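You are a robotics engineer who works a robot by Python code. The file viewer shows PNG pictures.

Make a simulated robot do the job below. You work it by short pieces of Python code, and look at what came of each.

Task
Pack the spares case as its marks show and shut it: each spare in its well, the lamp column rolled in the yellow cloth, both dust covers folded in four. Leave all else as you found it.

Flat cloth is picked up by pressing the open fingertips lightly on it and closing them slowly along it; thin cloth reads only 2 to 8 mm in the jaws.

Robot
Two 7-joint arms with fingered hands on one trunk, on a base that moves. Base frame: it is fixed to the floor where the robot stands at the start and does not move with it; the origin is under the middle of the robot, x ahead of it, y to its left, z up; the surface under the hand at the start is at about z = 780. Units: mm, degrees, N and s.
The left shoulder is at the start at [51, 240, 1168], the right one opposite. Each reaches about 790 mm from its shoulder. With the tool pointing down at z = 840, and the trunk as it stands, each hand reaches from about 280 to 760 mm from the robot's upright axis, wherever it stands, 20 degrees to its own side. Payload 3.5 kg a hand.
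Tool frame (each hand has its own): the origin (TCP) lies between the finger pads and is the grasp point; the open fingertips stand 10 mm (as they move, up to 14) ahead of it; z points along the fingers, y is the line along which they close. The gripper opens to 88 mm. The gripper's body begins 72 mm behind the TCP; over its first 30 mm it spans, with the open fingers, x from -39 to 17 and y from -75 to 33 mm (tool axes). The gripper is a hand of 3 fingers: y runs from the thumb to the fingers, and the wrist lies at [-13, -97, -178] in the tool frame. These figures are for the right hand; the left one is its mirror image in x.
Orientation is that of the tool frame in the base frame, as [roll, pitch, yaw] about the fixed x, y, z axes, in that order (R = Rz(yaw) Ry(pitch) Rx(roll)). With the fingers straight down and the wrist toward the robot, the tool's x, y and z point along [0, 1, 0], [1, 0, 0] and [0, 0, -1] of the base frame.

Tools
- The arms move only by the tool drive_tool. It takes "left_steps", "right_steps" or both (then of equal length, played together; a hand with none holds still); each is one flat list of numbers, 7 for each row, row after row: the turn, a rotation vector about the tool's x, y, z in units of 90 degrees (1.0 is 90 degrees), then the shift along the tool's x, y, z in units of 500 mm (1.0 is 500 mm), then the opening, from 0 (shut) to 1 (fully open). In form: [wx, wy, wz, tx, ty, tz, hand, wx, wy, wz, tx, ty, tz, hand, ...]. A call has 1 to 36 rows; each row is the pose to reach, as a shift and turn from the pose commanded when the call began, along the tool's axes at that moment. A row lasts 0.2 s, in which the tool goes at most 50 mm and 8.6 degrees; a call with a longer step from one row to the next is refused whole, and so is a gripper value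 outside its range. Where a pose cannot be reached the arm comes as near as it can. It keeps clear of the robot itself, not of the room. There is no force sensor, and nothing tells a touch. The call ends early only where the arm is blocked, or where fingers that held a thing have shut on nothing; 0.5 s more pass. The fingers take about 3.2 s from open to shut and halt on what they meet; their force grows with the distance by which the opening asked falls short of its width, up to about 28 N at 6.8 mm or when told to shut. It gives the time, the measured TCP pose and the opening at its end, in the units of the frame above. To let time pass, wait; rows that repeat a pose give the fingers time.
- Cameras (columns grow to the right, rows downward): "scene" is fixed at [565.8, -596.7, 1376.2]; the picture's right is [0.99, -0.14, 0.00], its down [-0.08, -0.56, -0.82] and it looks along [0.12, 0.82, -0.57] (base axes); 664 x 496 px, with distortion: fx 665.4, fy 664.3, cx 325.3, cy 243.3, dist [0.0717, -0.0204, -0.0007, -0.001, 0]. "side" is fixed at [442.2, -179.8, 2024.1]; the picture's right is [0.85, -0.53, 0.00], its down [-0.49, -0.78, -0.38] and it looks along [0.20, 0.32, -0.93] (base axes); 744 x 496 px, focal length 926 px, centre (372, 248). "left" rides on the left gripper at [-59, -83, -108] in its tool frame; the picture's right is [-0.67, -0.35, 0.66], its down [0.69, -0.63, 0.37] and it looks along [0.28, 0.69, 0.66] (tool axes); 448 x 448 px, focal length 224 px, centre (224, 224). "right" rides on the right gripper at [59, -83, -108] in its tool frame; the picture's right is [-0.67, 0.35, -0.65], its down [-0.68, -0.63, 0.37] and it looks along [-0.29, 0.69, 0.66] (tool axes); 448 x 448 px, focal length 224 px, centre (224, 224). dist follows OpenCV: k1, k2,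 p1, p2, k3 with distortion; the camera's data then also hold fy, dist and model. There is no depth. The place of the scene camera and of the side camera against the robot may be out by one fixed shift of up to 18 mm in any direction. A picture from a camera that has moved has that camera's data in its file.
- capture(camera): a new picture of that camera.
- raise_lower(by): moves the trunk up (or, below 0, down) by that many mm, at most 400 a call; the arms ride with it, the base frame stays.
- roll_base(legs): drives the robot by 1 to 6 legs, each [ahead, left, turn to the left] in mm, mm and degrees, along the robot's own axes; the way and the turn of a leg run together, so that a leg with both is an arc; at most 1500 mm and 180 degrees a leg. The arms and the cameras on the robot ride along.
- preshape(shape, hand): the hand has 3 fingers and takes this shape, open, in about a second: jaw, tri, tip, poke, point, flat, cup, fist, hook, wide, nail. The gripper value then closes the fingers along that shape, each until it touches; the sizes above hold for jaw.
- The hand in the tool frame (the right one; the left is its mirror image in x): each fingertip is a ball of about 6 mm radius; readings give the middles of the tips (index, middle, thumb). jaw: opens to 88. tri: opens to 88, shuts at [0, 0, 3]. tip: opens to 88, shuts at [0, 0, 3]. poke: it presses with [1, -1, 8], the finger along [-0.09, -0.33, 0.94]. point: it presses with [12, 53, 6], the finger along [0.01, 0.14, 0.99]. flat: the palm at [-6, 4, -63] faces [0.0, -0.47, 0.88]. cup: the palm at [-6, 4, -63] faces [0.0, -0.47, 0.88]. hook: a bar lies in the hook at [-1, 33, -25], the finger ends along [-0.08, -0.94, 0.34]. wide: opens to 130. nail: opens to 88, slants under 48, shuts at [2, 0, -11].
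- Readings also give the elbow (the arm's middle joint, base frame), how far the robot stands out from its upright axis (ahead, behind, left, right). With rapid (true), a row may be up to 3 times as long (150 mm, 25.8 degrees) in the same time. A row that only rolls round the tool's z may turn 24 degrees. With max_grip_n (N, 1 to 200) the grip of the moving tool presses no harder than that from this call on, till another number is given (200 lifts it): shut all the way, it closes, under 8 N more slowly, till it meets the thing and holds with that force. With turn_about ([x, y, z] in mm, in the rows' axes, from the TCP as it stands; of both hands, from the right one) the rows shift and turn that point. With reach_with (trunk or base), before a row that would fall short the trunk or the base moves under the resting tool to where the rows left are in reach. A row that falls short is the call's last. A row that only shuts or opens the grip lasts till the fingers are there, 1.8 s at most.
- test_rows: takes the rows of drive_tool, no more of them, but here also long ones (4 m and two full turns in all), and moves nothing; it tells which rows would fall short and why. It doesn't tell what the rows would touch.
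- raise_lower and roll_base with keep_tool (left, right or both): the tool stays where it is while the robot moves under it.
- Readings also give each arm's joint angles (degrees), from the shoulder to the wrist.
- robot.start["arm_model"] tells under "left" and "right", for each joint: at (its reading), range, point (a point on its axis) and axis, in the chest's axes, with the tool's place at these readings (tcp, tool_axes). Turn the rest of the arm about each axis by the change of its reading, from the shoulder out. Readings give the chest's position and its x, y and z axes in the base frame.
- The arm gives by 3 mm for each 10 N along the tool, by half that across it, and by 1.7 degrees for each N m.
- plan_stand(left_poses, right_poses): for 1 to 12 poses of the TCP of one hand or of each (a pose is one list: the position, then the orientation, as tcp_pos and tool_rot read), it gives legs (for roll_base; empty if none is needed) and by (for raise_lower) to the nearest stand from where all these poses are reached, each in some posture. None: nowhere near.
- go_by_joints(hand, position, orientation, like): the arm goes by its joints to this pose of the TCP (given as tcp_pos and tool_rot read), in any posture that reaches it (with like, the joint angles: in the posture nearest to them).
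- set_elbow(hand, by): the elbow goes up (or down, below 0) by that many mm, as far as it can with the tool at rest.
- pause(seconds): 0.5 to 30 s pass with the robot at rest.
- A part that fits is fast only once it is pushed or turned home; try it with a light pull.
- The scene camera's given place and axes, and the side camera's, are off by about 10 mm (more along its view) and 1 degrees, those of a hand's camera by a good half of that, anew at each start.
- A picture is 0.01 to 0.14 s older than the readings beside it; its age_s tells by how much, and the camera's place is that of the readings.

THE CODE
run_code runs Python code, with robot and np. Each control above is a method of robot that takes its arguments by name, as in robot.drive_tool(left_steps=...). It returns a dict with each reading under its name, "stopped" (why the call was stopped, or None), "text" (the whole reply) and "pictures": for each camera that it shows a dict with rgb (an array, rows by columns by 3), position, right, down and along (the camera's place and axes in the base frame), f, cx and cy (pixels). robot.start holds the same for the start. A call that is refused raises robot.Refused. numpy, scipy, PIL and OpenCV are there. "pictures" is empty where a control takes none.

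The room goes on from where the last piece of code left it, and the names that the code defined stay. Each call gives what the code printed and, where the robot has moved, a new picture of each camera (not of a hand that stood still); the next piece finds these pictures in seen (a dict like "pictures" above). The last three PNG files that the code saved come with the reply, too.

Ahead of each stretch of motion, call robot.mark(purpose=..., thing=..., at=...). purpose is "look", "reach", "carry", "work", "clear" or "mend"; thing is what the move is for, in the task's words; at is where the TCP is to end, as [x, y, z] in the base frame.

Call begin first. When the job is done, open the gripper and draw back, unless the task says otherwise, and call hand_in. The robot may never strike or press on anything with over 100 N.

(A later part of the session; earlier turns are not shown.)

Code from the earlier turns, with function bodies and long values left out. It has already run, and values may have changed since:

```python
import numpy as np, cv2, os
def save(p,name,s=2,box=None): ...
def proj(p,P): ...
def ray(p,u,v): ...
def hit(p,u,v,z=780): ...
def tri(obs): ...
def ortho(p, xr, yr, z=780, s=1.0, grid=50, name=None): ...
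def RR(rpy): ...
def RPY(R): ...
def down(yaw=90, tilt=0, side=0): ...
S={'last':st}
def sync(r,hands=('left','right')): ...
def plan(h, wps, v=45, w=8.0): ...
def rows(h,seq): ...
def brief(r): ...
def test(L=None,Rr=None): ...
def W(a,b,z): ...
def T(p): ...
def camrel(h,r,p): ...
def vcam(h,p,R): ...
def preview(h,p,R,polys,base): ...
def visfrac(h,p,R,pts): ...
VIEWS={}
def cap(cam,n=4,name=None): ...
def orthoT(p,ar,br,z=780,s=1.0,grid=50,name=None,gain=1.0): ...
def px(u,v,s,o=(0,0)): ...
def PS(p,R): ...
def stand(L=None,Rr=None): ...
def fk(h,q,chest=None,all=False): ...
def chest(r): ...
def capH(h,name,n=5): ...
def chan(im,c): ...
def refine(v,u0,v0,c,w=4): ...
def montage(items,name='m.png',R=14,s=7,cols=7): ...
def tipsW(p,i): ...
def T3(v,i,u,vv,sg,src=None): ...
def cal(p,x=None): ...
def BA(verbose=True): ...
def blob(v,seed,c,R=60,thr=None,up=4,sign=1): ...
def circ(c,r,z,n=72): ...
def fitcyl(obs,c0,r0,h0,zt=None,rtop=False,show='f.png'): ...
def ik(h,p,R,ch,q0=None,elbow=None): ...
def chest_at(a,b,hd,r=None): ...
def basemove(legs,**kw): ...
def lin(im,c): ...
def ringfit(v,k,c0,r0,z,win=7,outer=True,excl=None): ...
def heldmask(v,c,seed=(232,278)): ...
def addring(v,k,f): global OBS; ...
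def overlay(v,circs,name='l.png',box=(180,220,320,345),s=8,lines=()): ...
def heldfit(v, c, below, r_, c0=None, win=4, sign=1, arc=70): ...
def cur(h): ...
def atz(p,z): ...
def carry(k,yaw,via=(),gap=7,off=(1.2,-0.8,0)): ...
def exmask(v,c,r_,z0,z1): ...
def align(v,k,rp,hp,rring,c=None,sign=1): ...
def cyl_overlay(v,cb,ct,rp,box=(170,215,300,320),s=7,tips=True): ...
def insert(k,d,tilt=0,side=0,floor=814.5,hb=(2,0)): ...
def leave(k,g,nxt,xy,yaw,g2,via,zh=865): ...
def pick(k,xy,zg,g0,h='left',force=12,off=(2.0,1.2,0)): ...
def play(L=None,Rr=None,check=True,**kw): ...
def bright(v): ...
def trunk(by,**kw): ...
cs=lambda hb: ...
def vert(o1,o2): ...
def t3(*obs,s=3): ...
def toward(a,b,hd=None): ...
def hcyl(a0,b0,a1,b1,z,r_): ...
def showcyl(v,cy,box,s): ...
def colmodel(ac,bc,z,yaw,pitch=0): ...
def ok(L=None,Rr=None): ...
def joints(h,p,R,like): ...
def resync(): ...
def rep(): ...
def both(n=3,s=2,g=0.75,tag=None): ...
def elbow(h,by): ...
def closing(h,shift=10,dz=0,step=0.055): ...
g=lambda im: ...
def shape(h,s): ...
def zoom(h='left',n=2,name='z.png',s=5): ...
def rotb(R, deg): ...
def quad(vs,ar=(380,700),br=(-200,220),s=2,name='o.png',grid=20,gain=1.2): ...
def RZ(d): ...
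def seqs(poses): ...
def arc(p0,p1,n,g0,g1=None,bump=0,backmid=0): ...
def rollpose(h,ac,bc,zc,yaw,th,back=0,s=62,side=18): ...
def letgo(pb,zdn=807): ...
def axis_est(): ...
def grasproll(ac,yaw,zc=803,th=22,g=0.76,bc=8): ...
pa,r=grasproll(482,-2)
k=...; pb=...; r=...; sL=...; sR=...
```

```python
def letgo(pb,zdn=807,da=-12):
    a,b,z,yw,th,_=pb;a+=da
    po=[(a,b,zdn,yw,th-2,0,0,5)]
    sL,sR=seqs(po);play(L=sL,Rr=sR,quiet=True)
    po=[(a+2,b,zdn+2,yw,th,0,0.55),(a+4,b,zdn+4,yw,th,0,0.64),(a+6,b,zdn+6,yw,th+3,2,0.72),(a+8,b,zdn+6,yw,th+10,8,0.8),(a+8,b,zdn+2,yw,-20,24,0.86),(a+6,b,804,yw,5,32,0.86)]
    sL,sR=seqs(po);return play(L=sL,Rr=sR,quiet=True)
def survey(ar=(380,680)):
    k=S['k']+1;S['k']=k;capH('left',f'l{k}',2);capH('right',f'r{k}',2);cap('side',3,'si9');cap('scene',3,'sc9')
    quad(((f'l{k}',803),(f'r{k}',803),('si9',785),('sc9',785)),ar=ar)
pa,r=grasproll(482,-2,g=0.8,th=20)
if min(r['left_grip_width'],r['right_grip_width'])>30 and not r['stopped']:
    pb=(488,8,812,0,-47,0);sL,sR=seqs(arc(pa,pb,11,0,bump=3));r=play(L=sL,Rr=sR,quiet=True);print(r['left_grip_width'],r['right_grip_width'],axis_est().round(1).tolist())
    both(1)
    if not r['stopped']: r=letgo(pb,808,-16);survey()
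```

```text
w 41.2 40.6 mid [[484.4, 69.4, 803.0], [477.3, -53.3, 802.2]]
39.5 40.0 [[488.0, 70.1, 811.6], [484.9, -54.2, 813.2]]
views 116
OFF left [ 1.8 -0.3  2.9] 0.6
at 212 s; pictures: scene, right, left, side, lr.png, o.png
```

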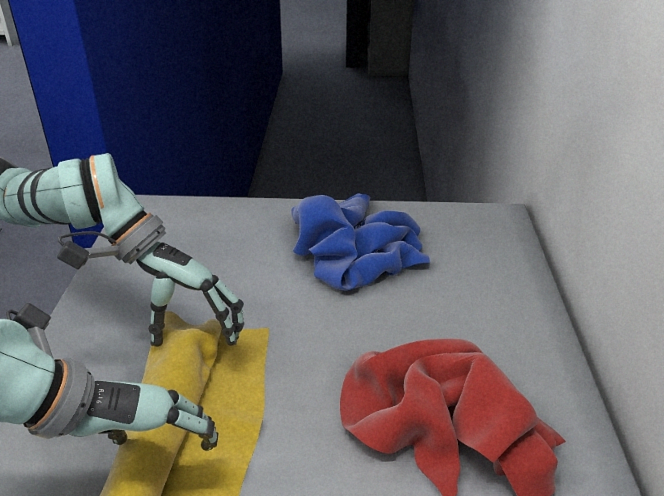

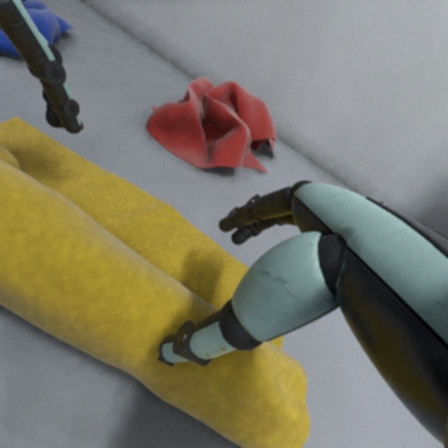

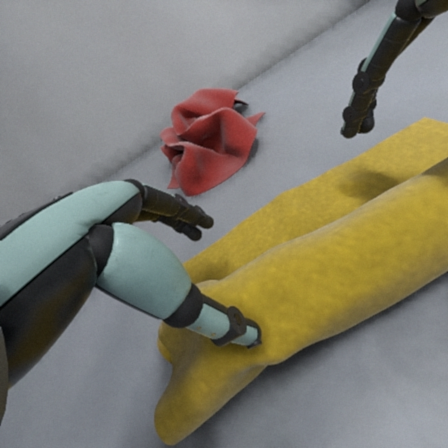

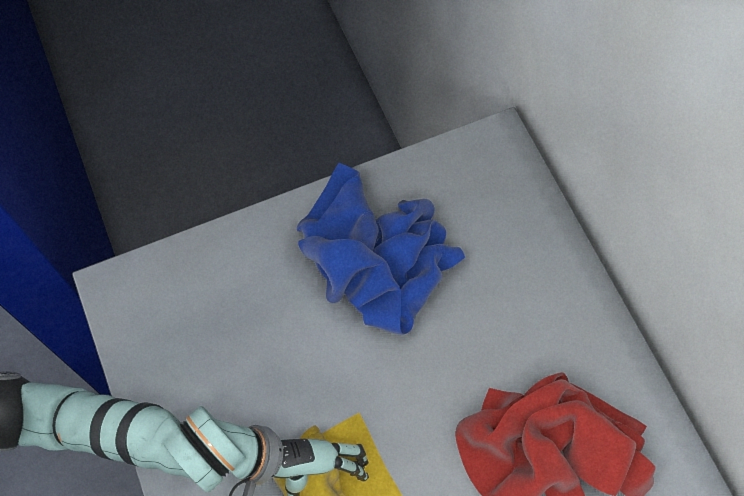

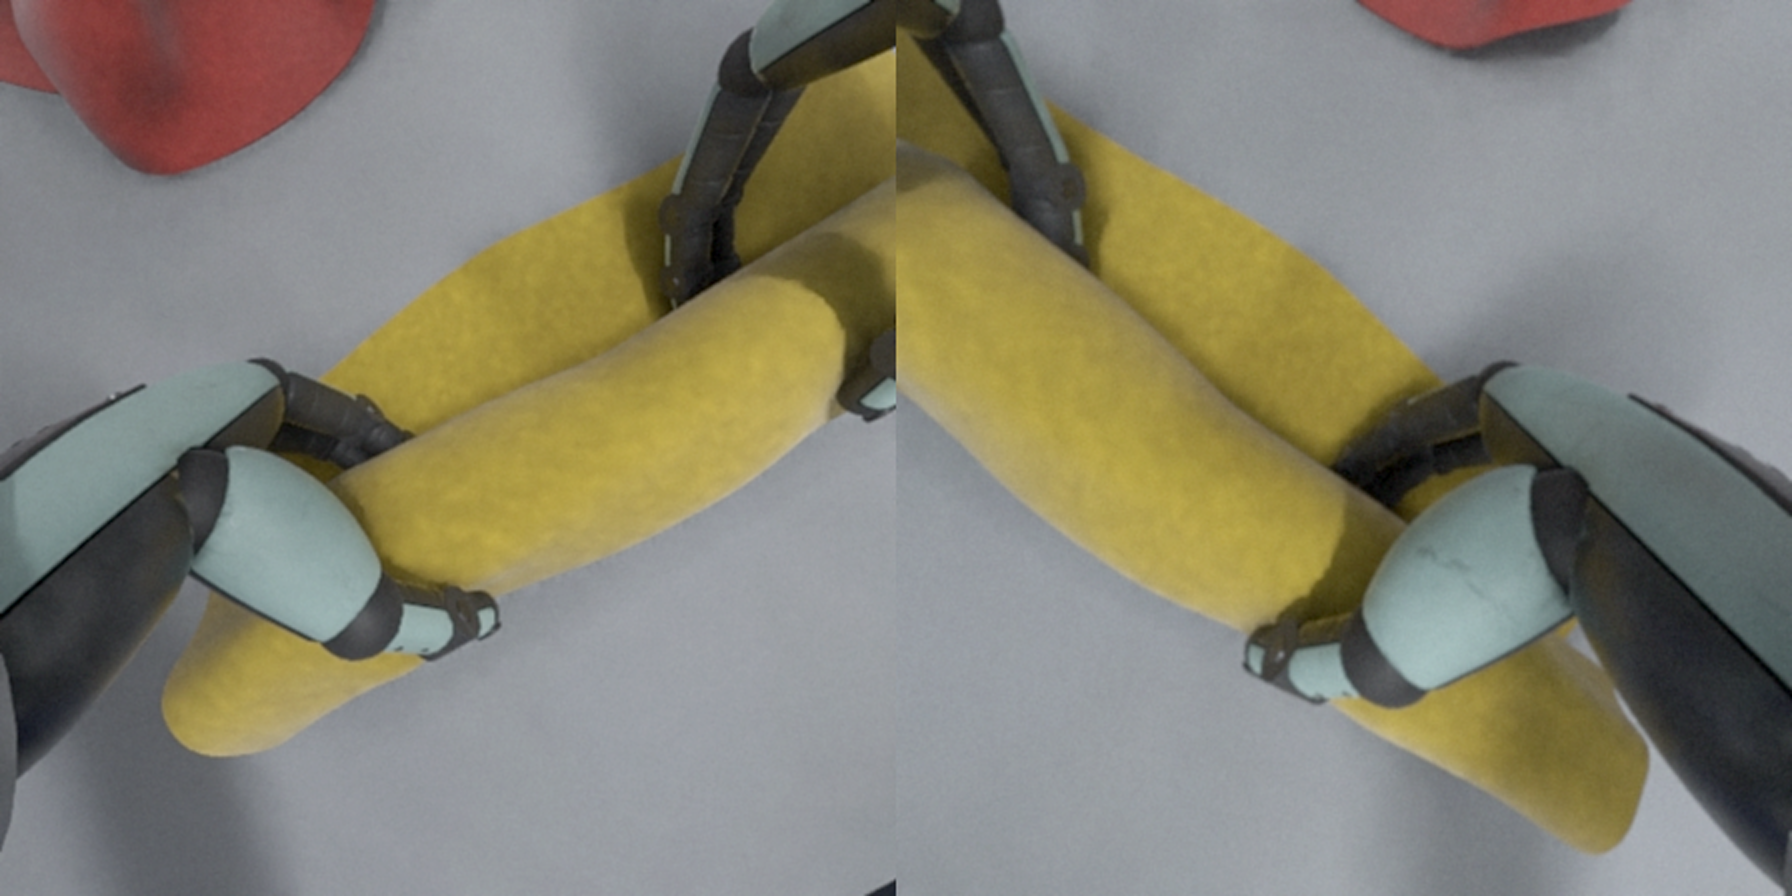

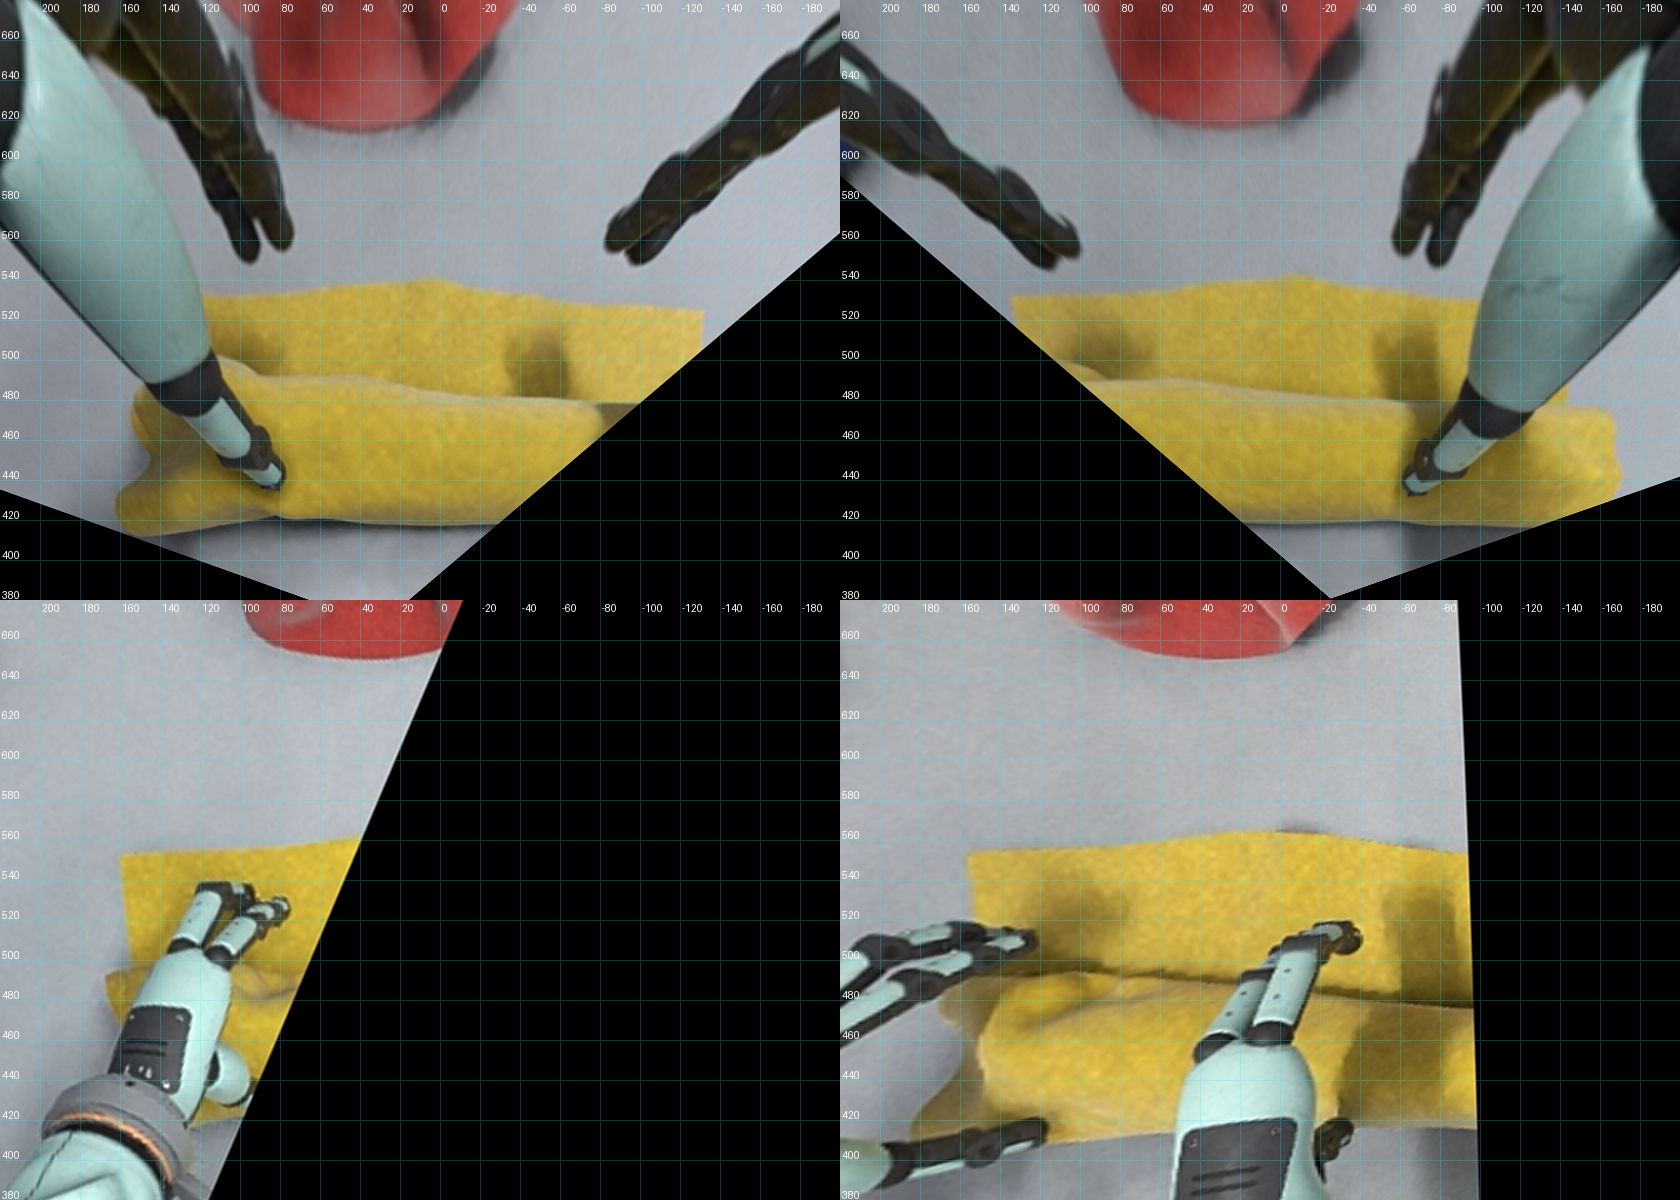

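```python
def letgo2(pb,zdn=808,da=-6):
    a,b,z,yw,th,_=pb;a+=da
    sL,sR=seqs([(a,b,zdn,yw,th,0,0,5)]);play(L=sL,Rr=sR,quiet=True)
    out=[]
    for h in('left','right'):
        p,R=rollpose(h,a,b,zdn,yw,th);Pt=p+R@[0,-31,3];wp=[]
        for g_,t_,d in((0.55,th+2,(0,0)),(0.62,th+6,(1,0)),(0.72,th+13,(5,-1)),(0.8,th+20,(10,-2)),(0.86,th+26,(14,-3)),(0.86,th+33,(12,12)),(0.86,-5,(-8,26))):
            _,R2=rollpose(h,a,b,zdn,yw,t_);wp.append((Pt+W(d[0],0,d[1])-R2@[0,-max(31,44*g_+6),3],R2,g_))
        out.append(plan(h,wp))
    return play(L=out[0],Rr=out[1],quiet=True)
resync();sL,sR=seqs([(470,8,804,-1,5,42,0.86,12),(452,8,804,-1,8,36,0.86,12)]);play(L=sL,Rr=sR,quiet=True)
pa,r=grasproll(450,-1,g=0.82,th=19)
if min(r['left_grip_width'],r['right_grip_width'])>30 and not r['stopped']:
    pb=(468,8,812,0,-50,0);sL,sR=seqs(arc(pa,pb,11,0,bump=3));r=play(L=sL,Rr=sR,quiet=True);print(r['left_grip_width'],r['right_grip_width'],axis_est().round(1).tolist())
    both(1)
    if not r['stopped']: r=letgo2(pb,810,-4);rep();survey()
```

```text
w 40.3 40.9 mid [[447.8, 69.2, 800.2], [444.6, -53.7, 801.0]]
38.1 40.0 [[466.8, 69.6, 812.9], [464.9, -54.2, 813.0]]
views 118
left tcp [481.9  69.5 857. ] cmd [480.8  69.7 856.8] w 77.0 tips [[526.0, 63.0, 851.0], [525.0, 77.0, 848.0], [437.0, 68.0, 858.0]] elbow [184. 287. 913.]
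right tcp [481.1 -53.3 856.9] cmd [480.8 -53.7 856.8] w 76.2 tips [[524.0, -47.0, 851.0], [524.0, -60.0, 847.0], [437.0, -53.0, 858.0]] elbow [ 215. -323.  938.]
at 225 s; pictures: scene, right, left, side, lr.png, o.png
```

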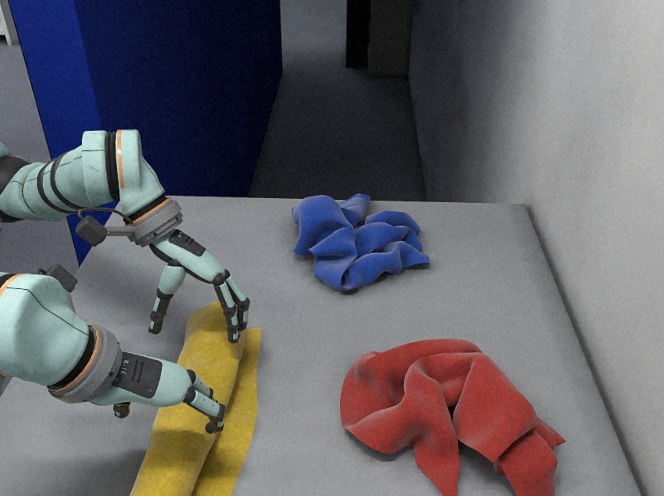

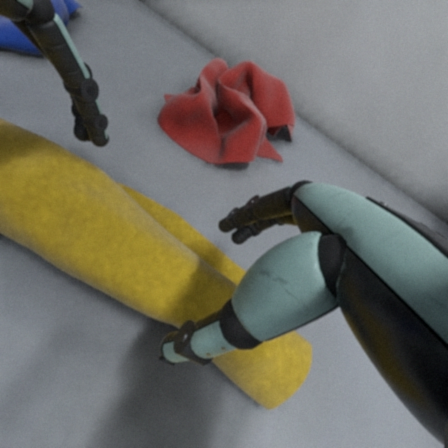

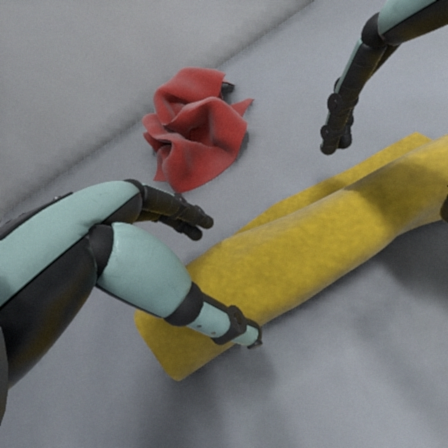

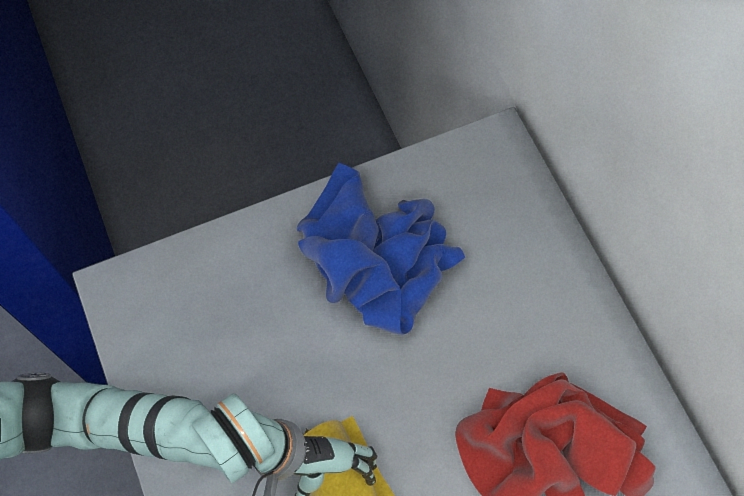

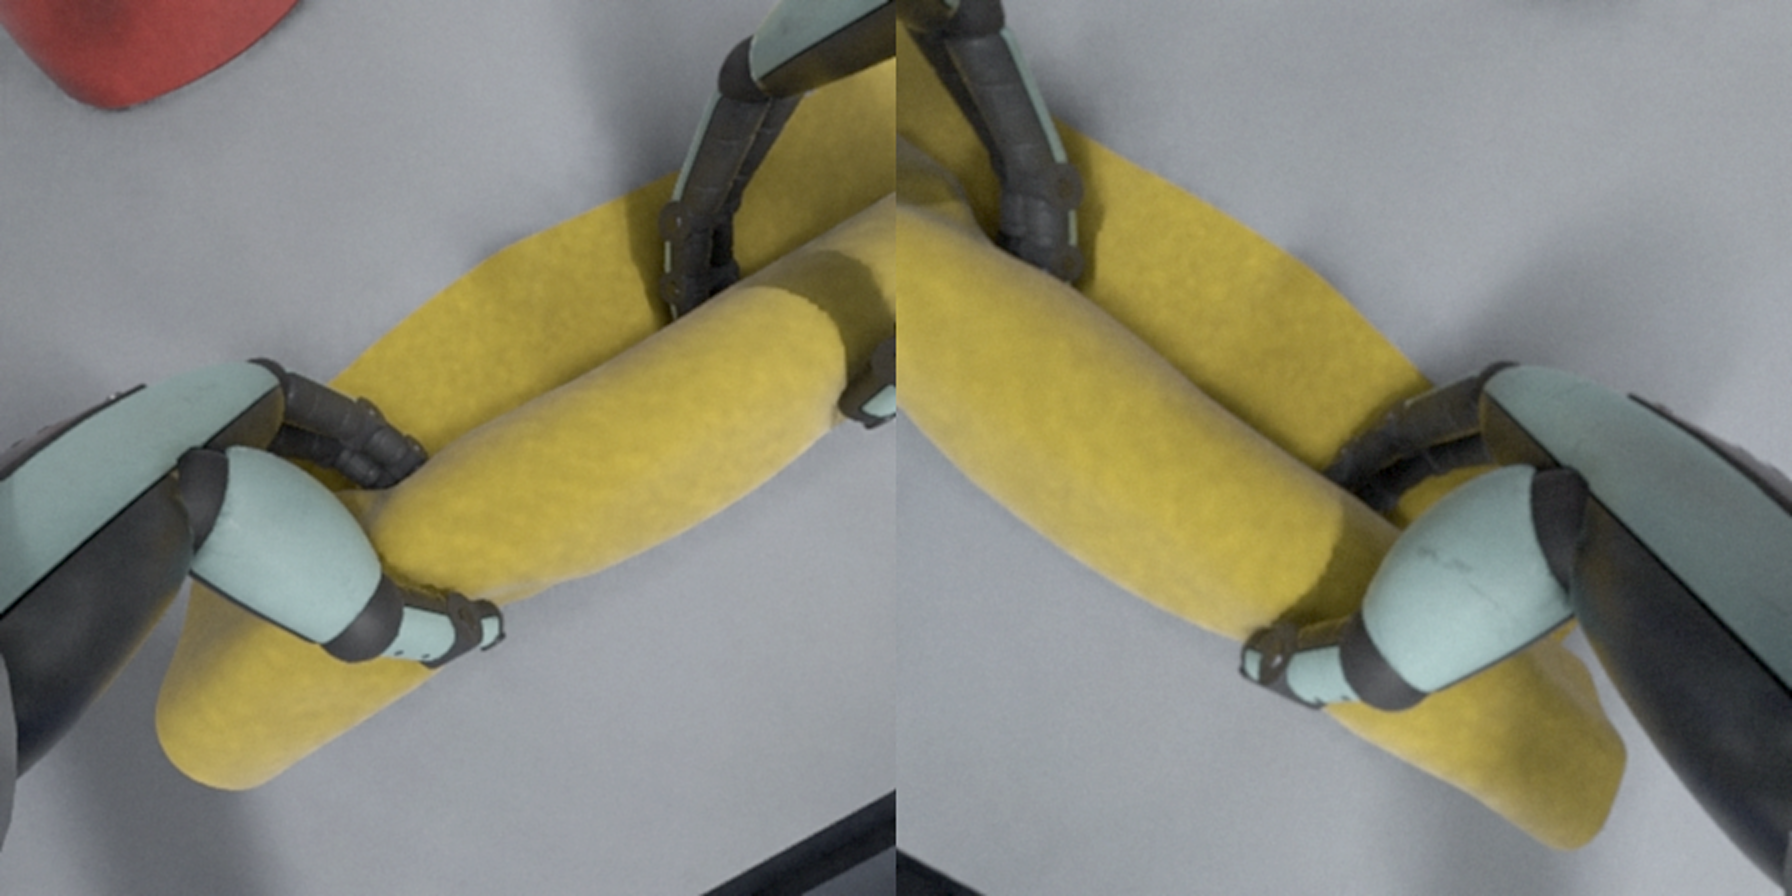

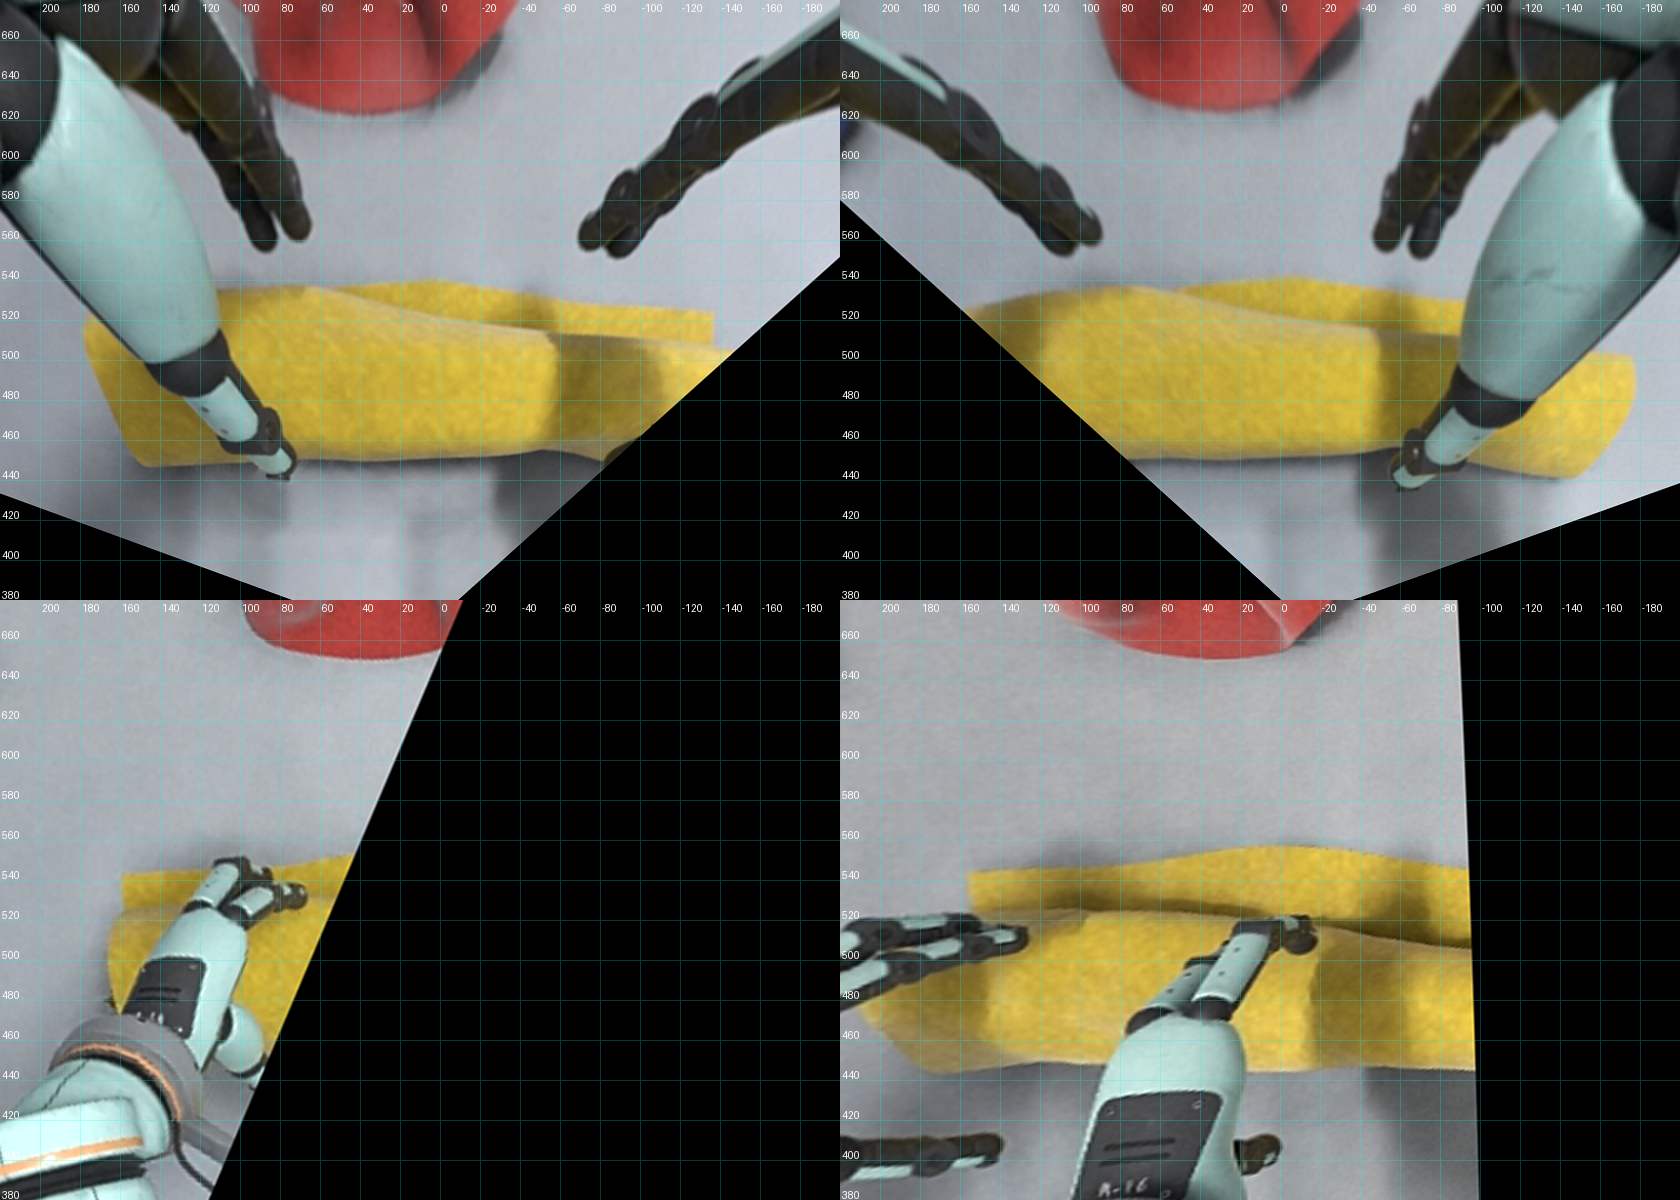

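```python
import time
survey()
```

```text
at 225 s; pictures: o.png
```

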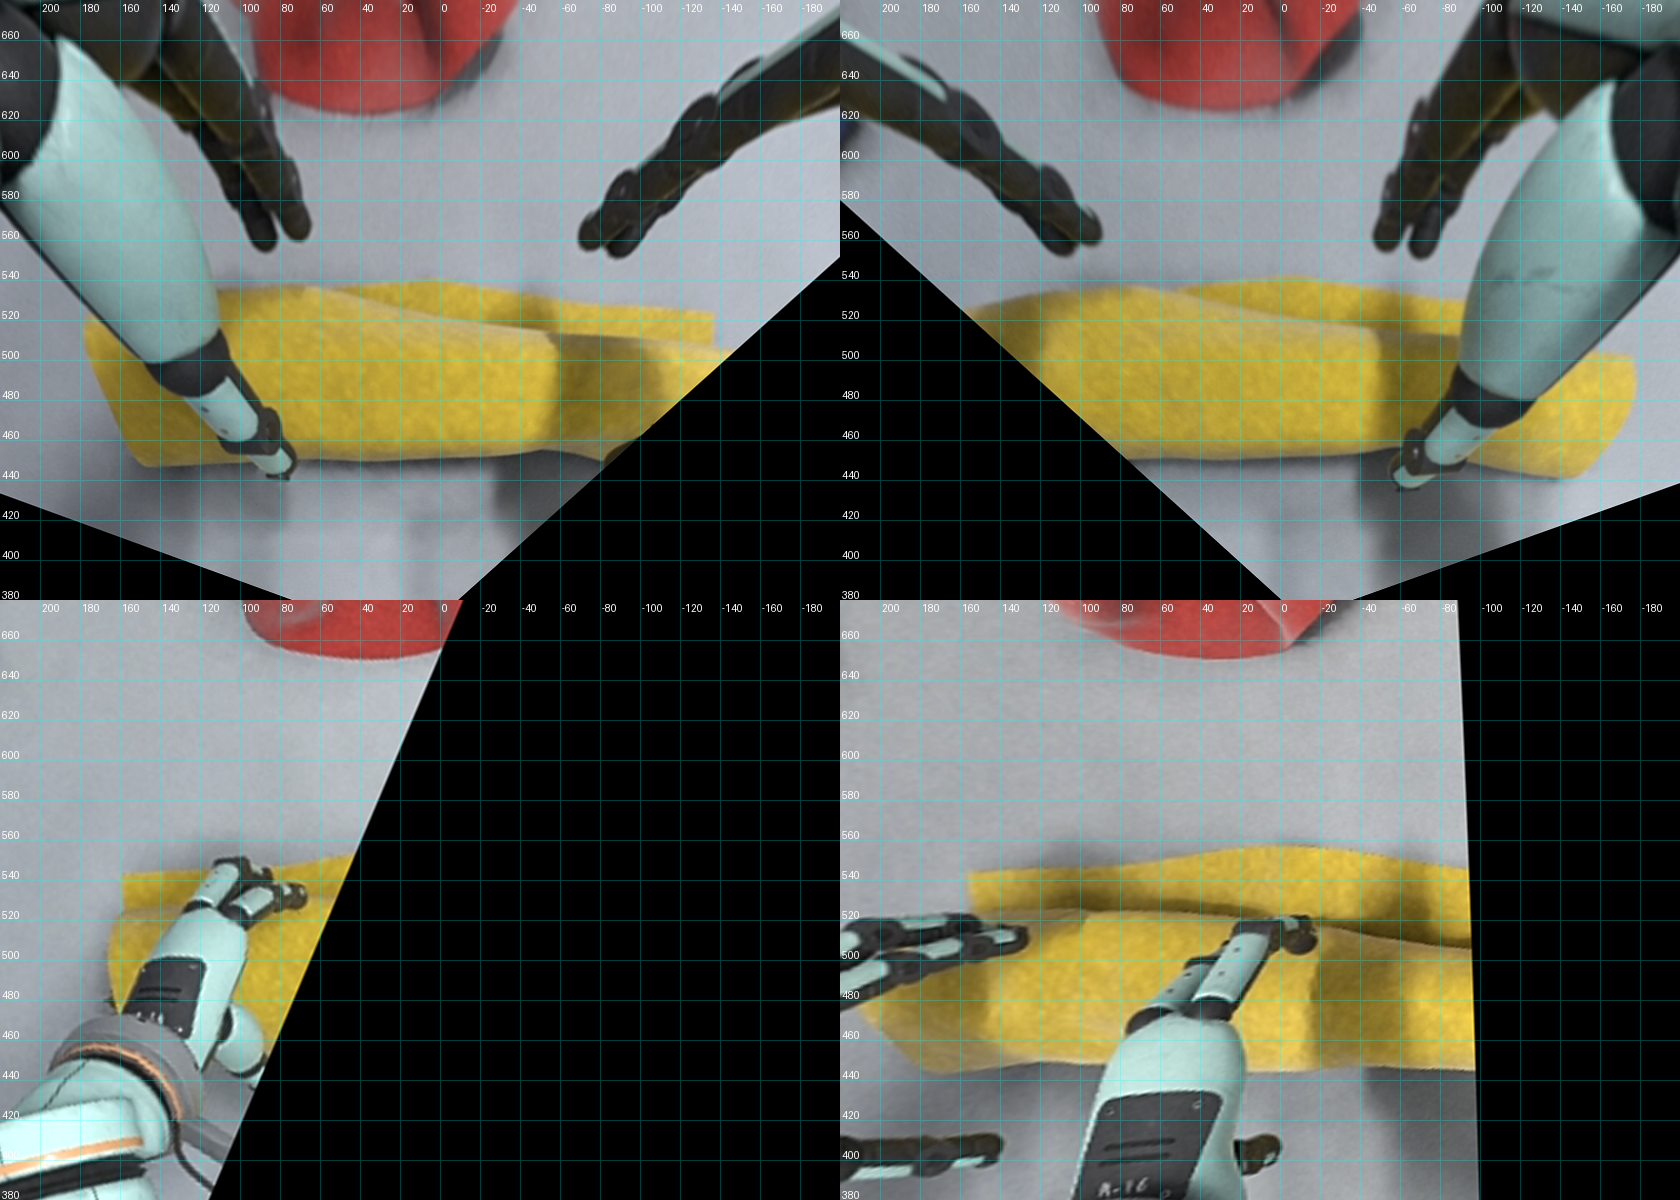

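```python
save(VIEWS['sc9'],'sc.png',2); save(VIEWS['si9'],'si.png',2); both(2)
```

```text
views 121
at 225 s; pictures: sc.png, si.png, lr.png
```

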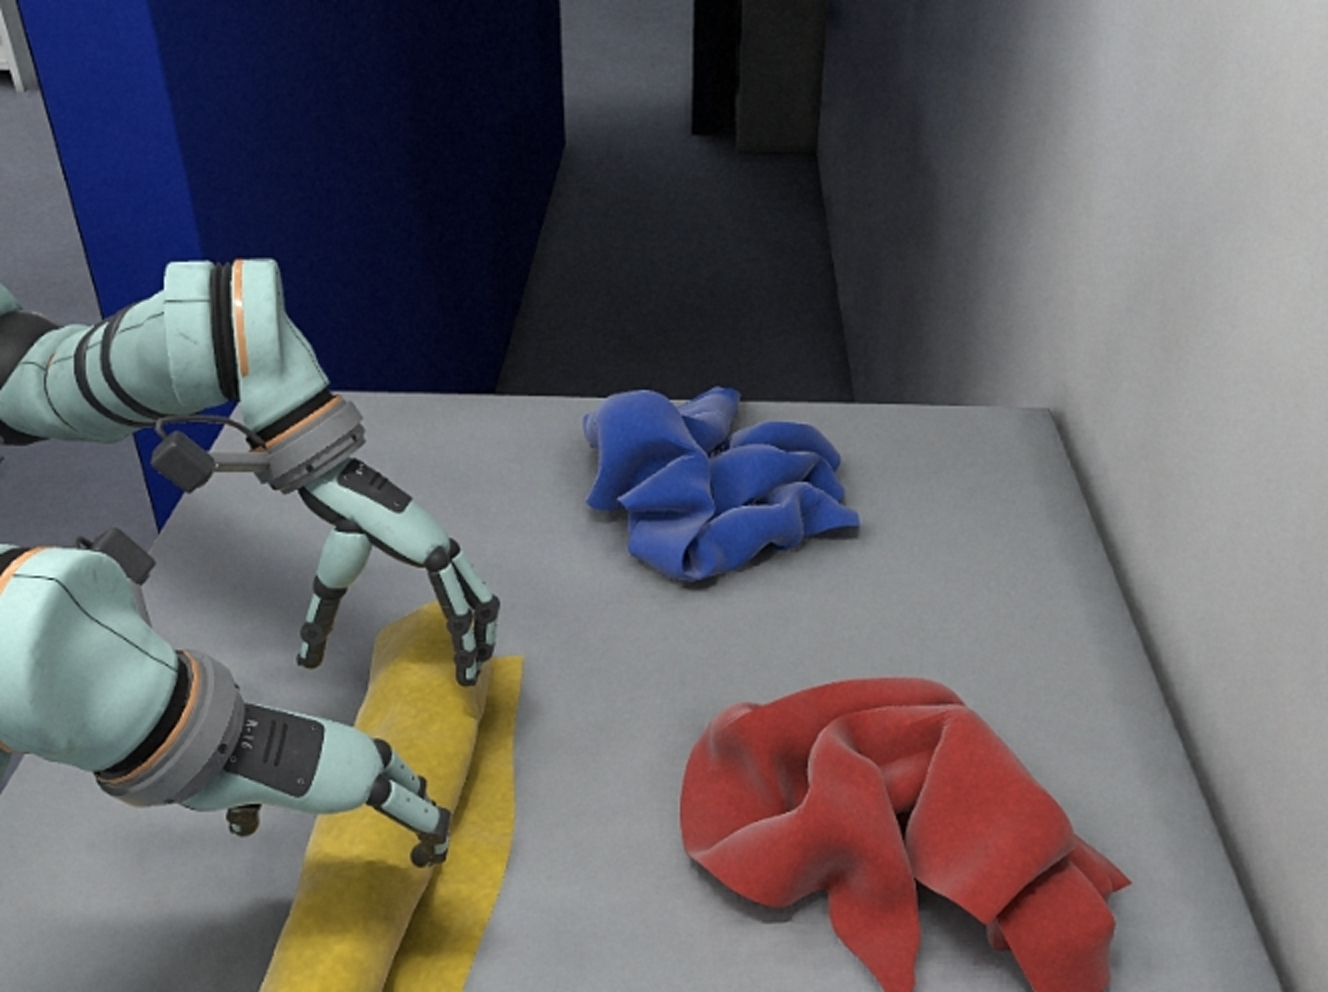

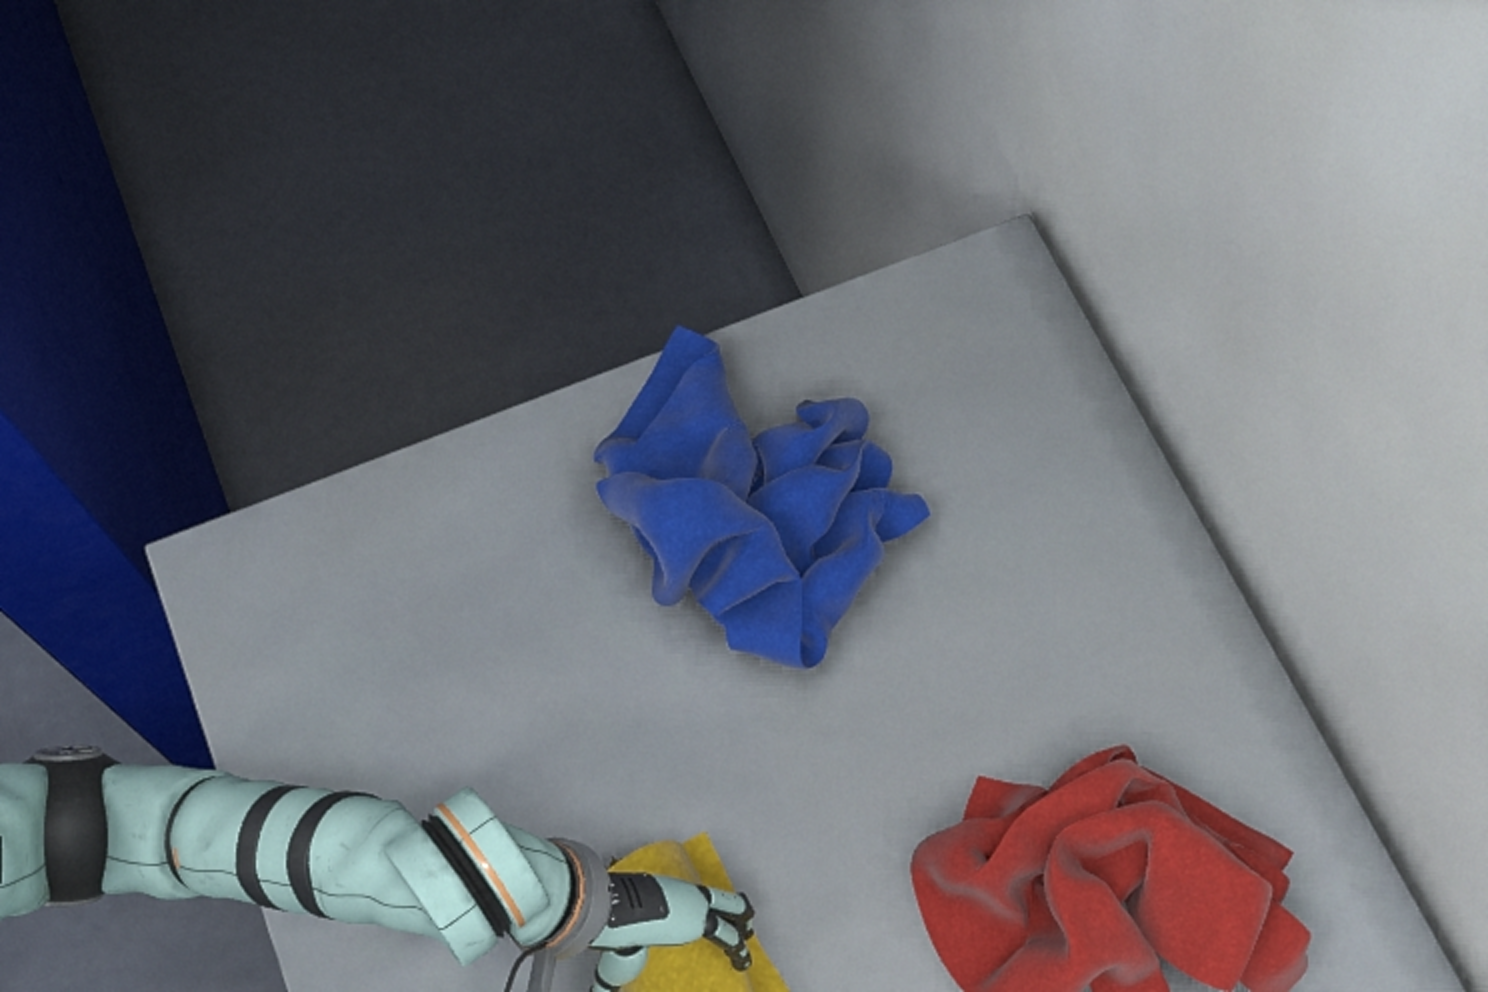

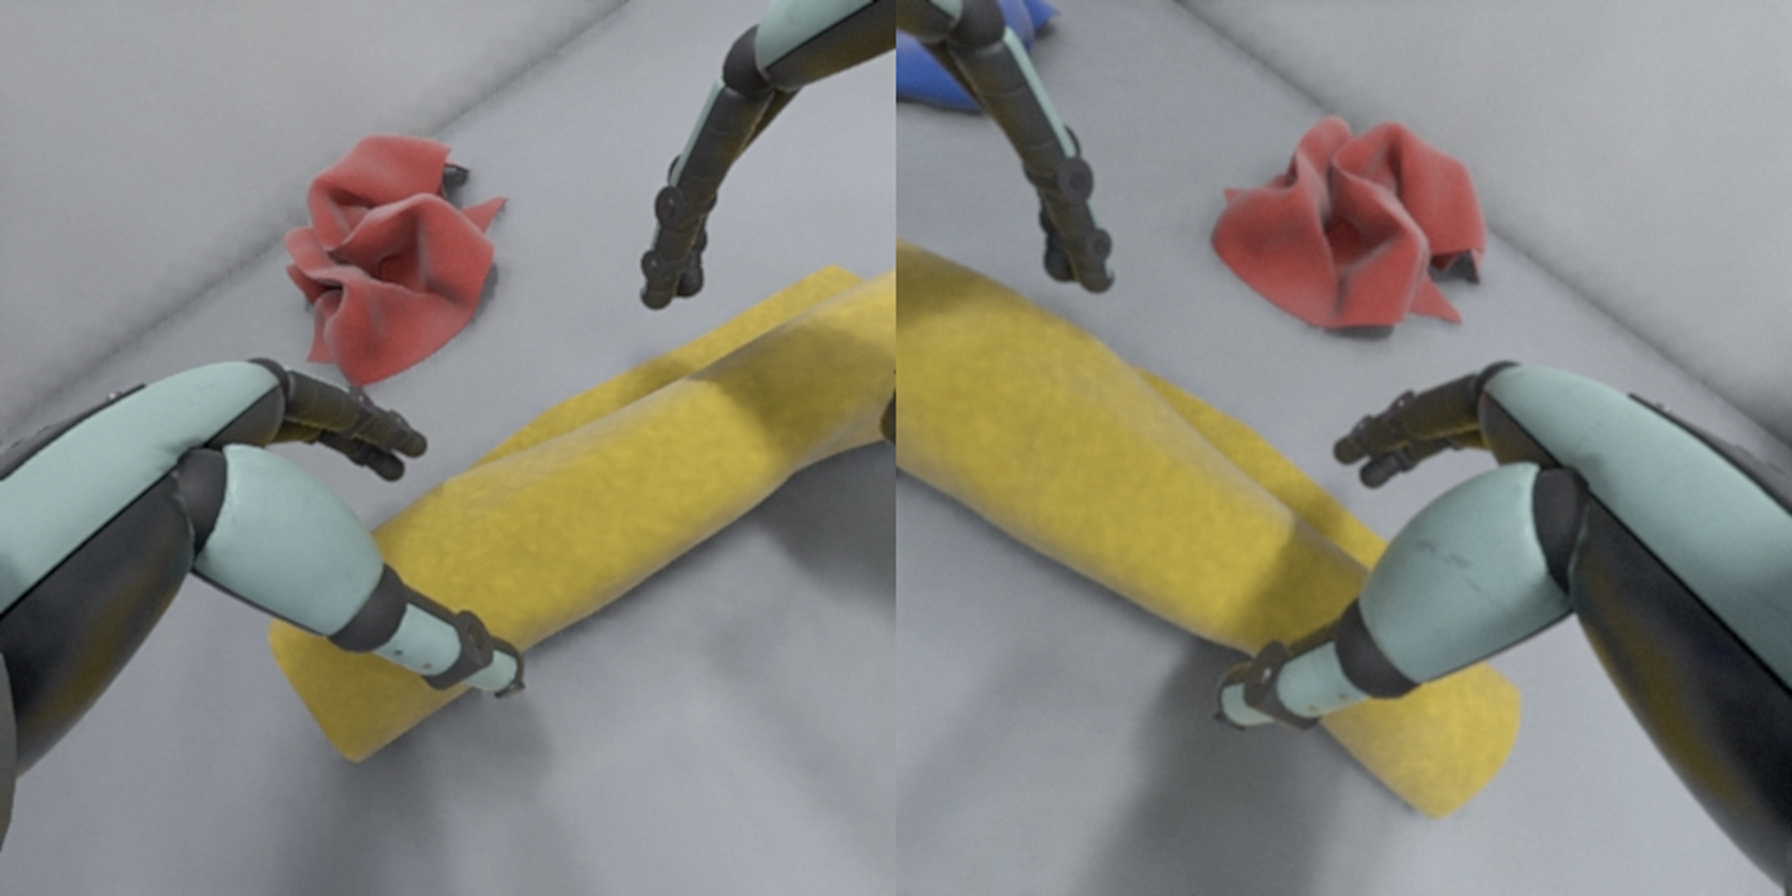

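```python
robot.mark(purpose='work',thing='lamp column in yellow cloth',at=W(501,70,812).round().tolist())
ac=484
pa,r=grasproll(ac,-3,g=0.82,th=19)
pb=(ac+18,8,812,0,-50,0); sL,sR=seqs(arc(pa,pb,11,0,bump=3)); r=play(L=sL,Rr=sR,quiet=True)
print(r['left_grip_width'],r['right_grip_width'],axis_est().round(1).tolist())
survey()
```

```text
w 41.7 39.5 mid [[487.9, 70.1, 802.3], [473.9, -54.0, 800.6]]
40.6 39.2 [[501.9, 70.4, 812.8], [497.3, -54.0, 815.1]]
at 233 s; pictures: scene, right, left, side, o.png
```

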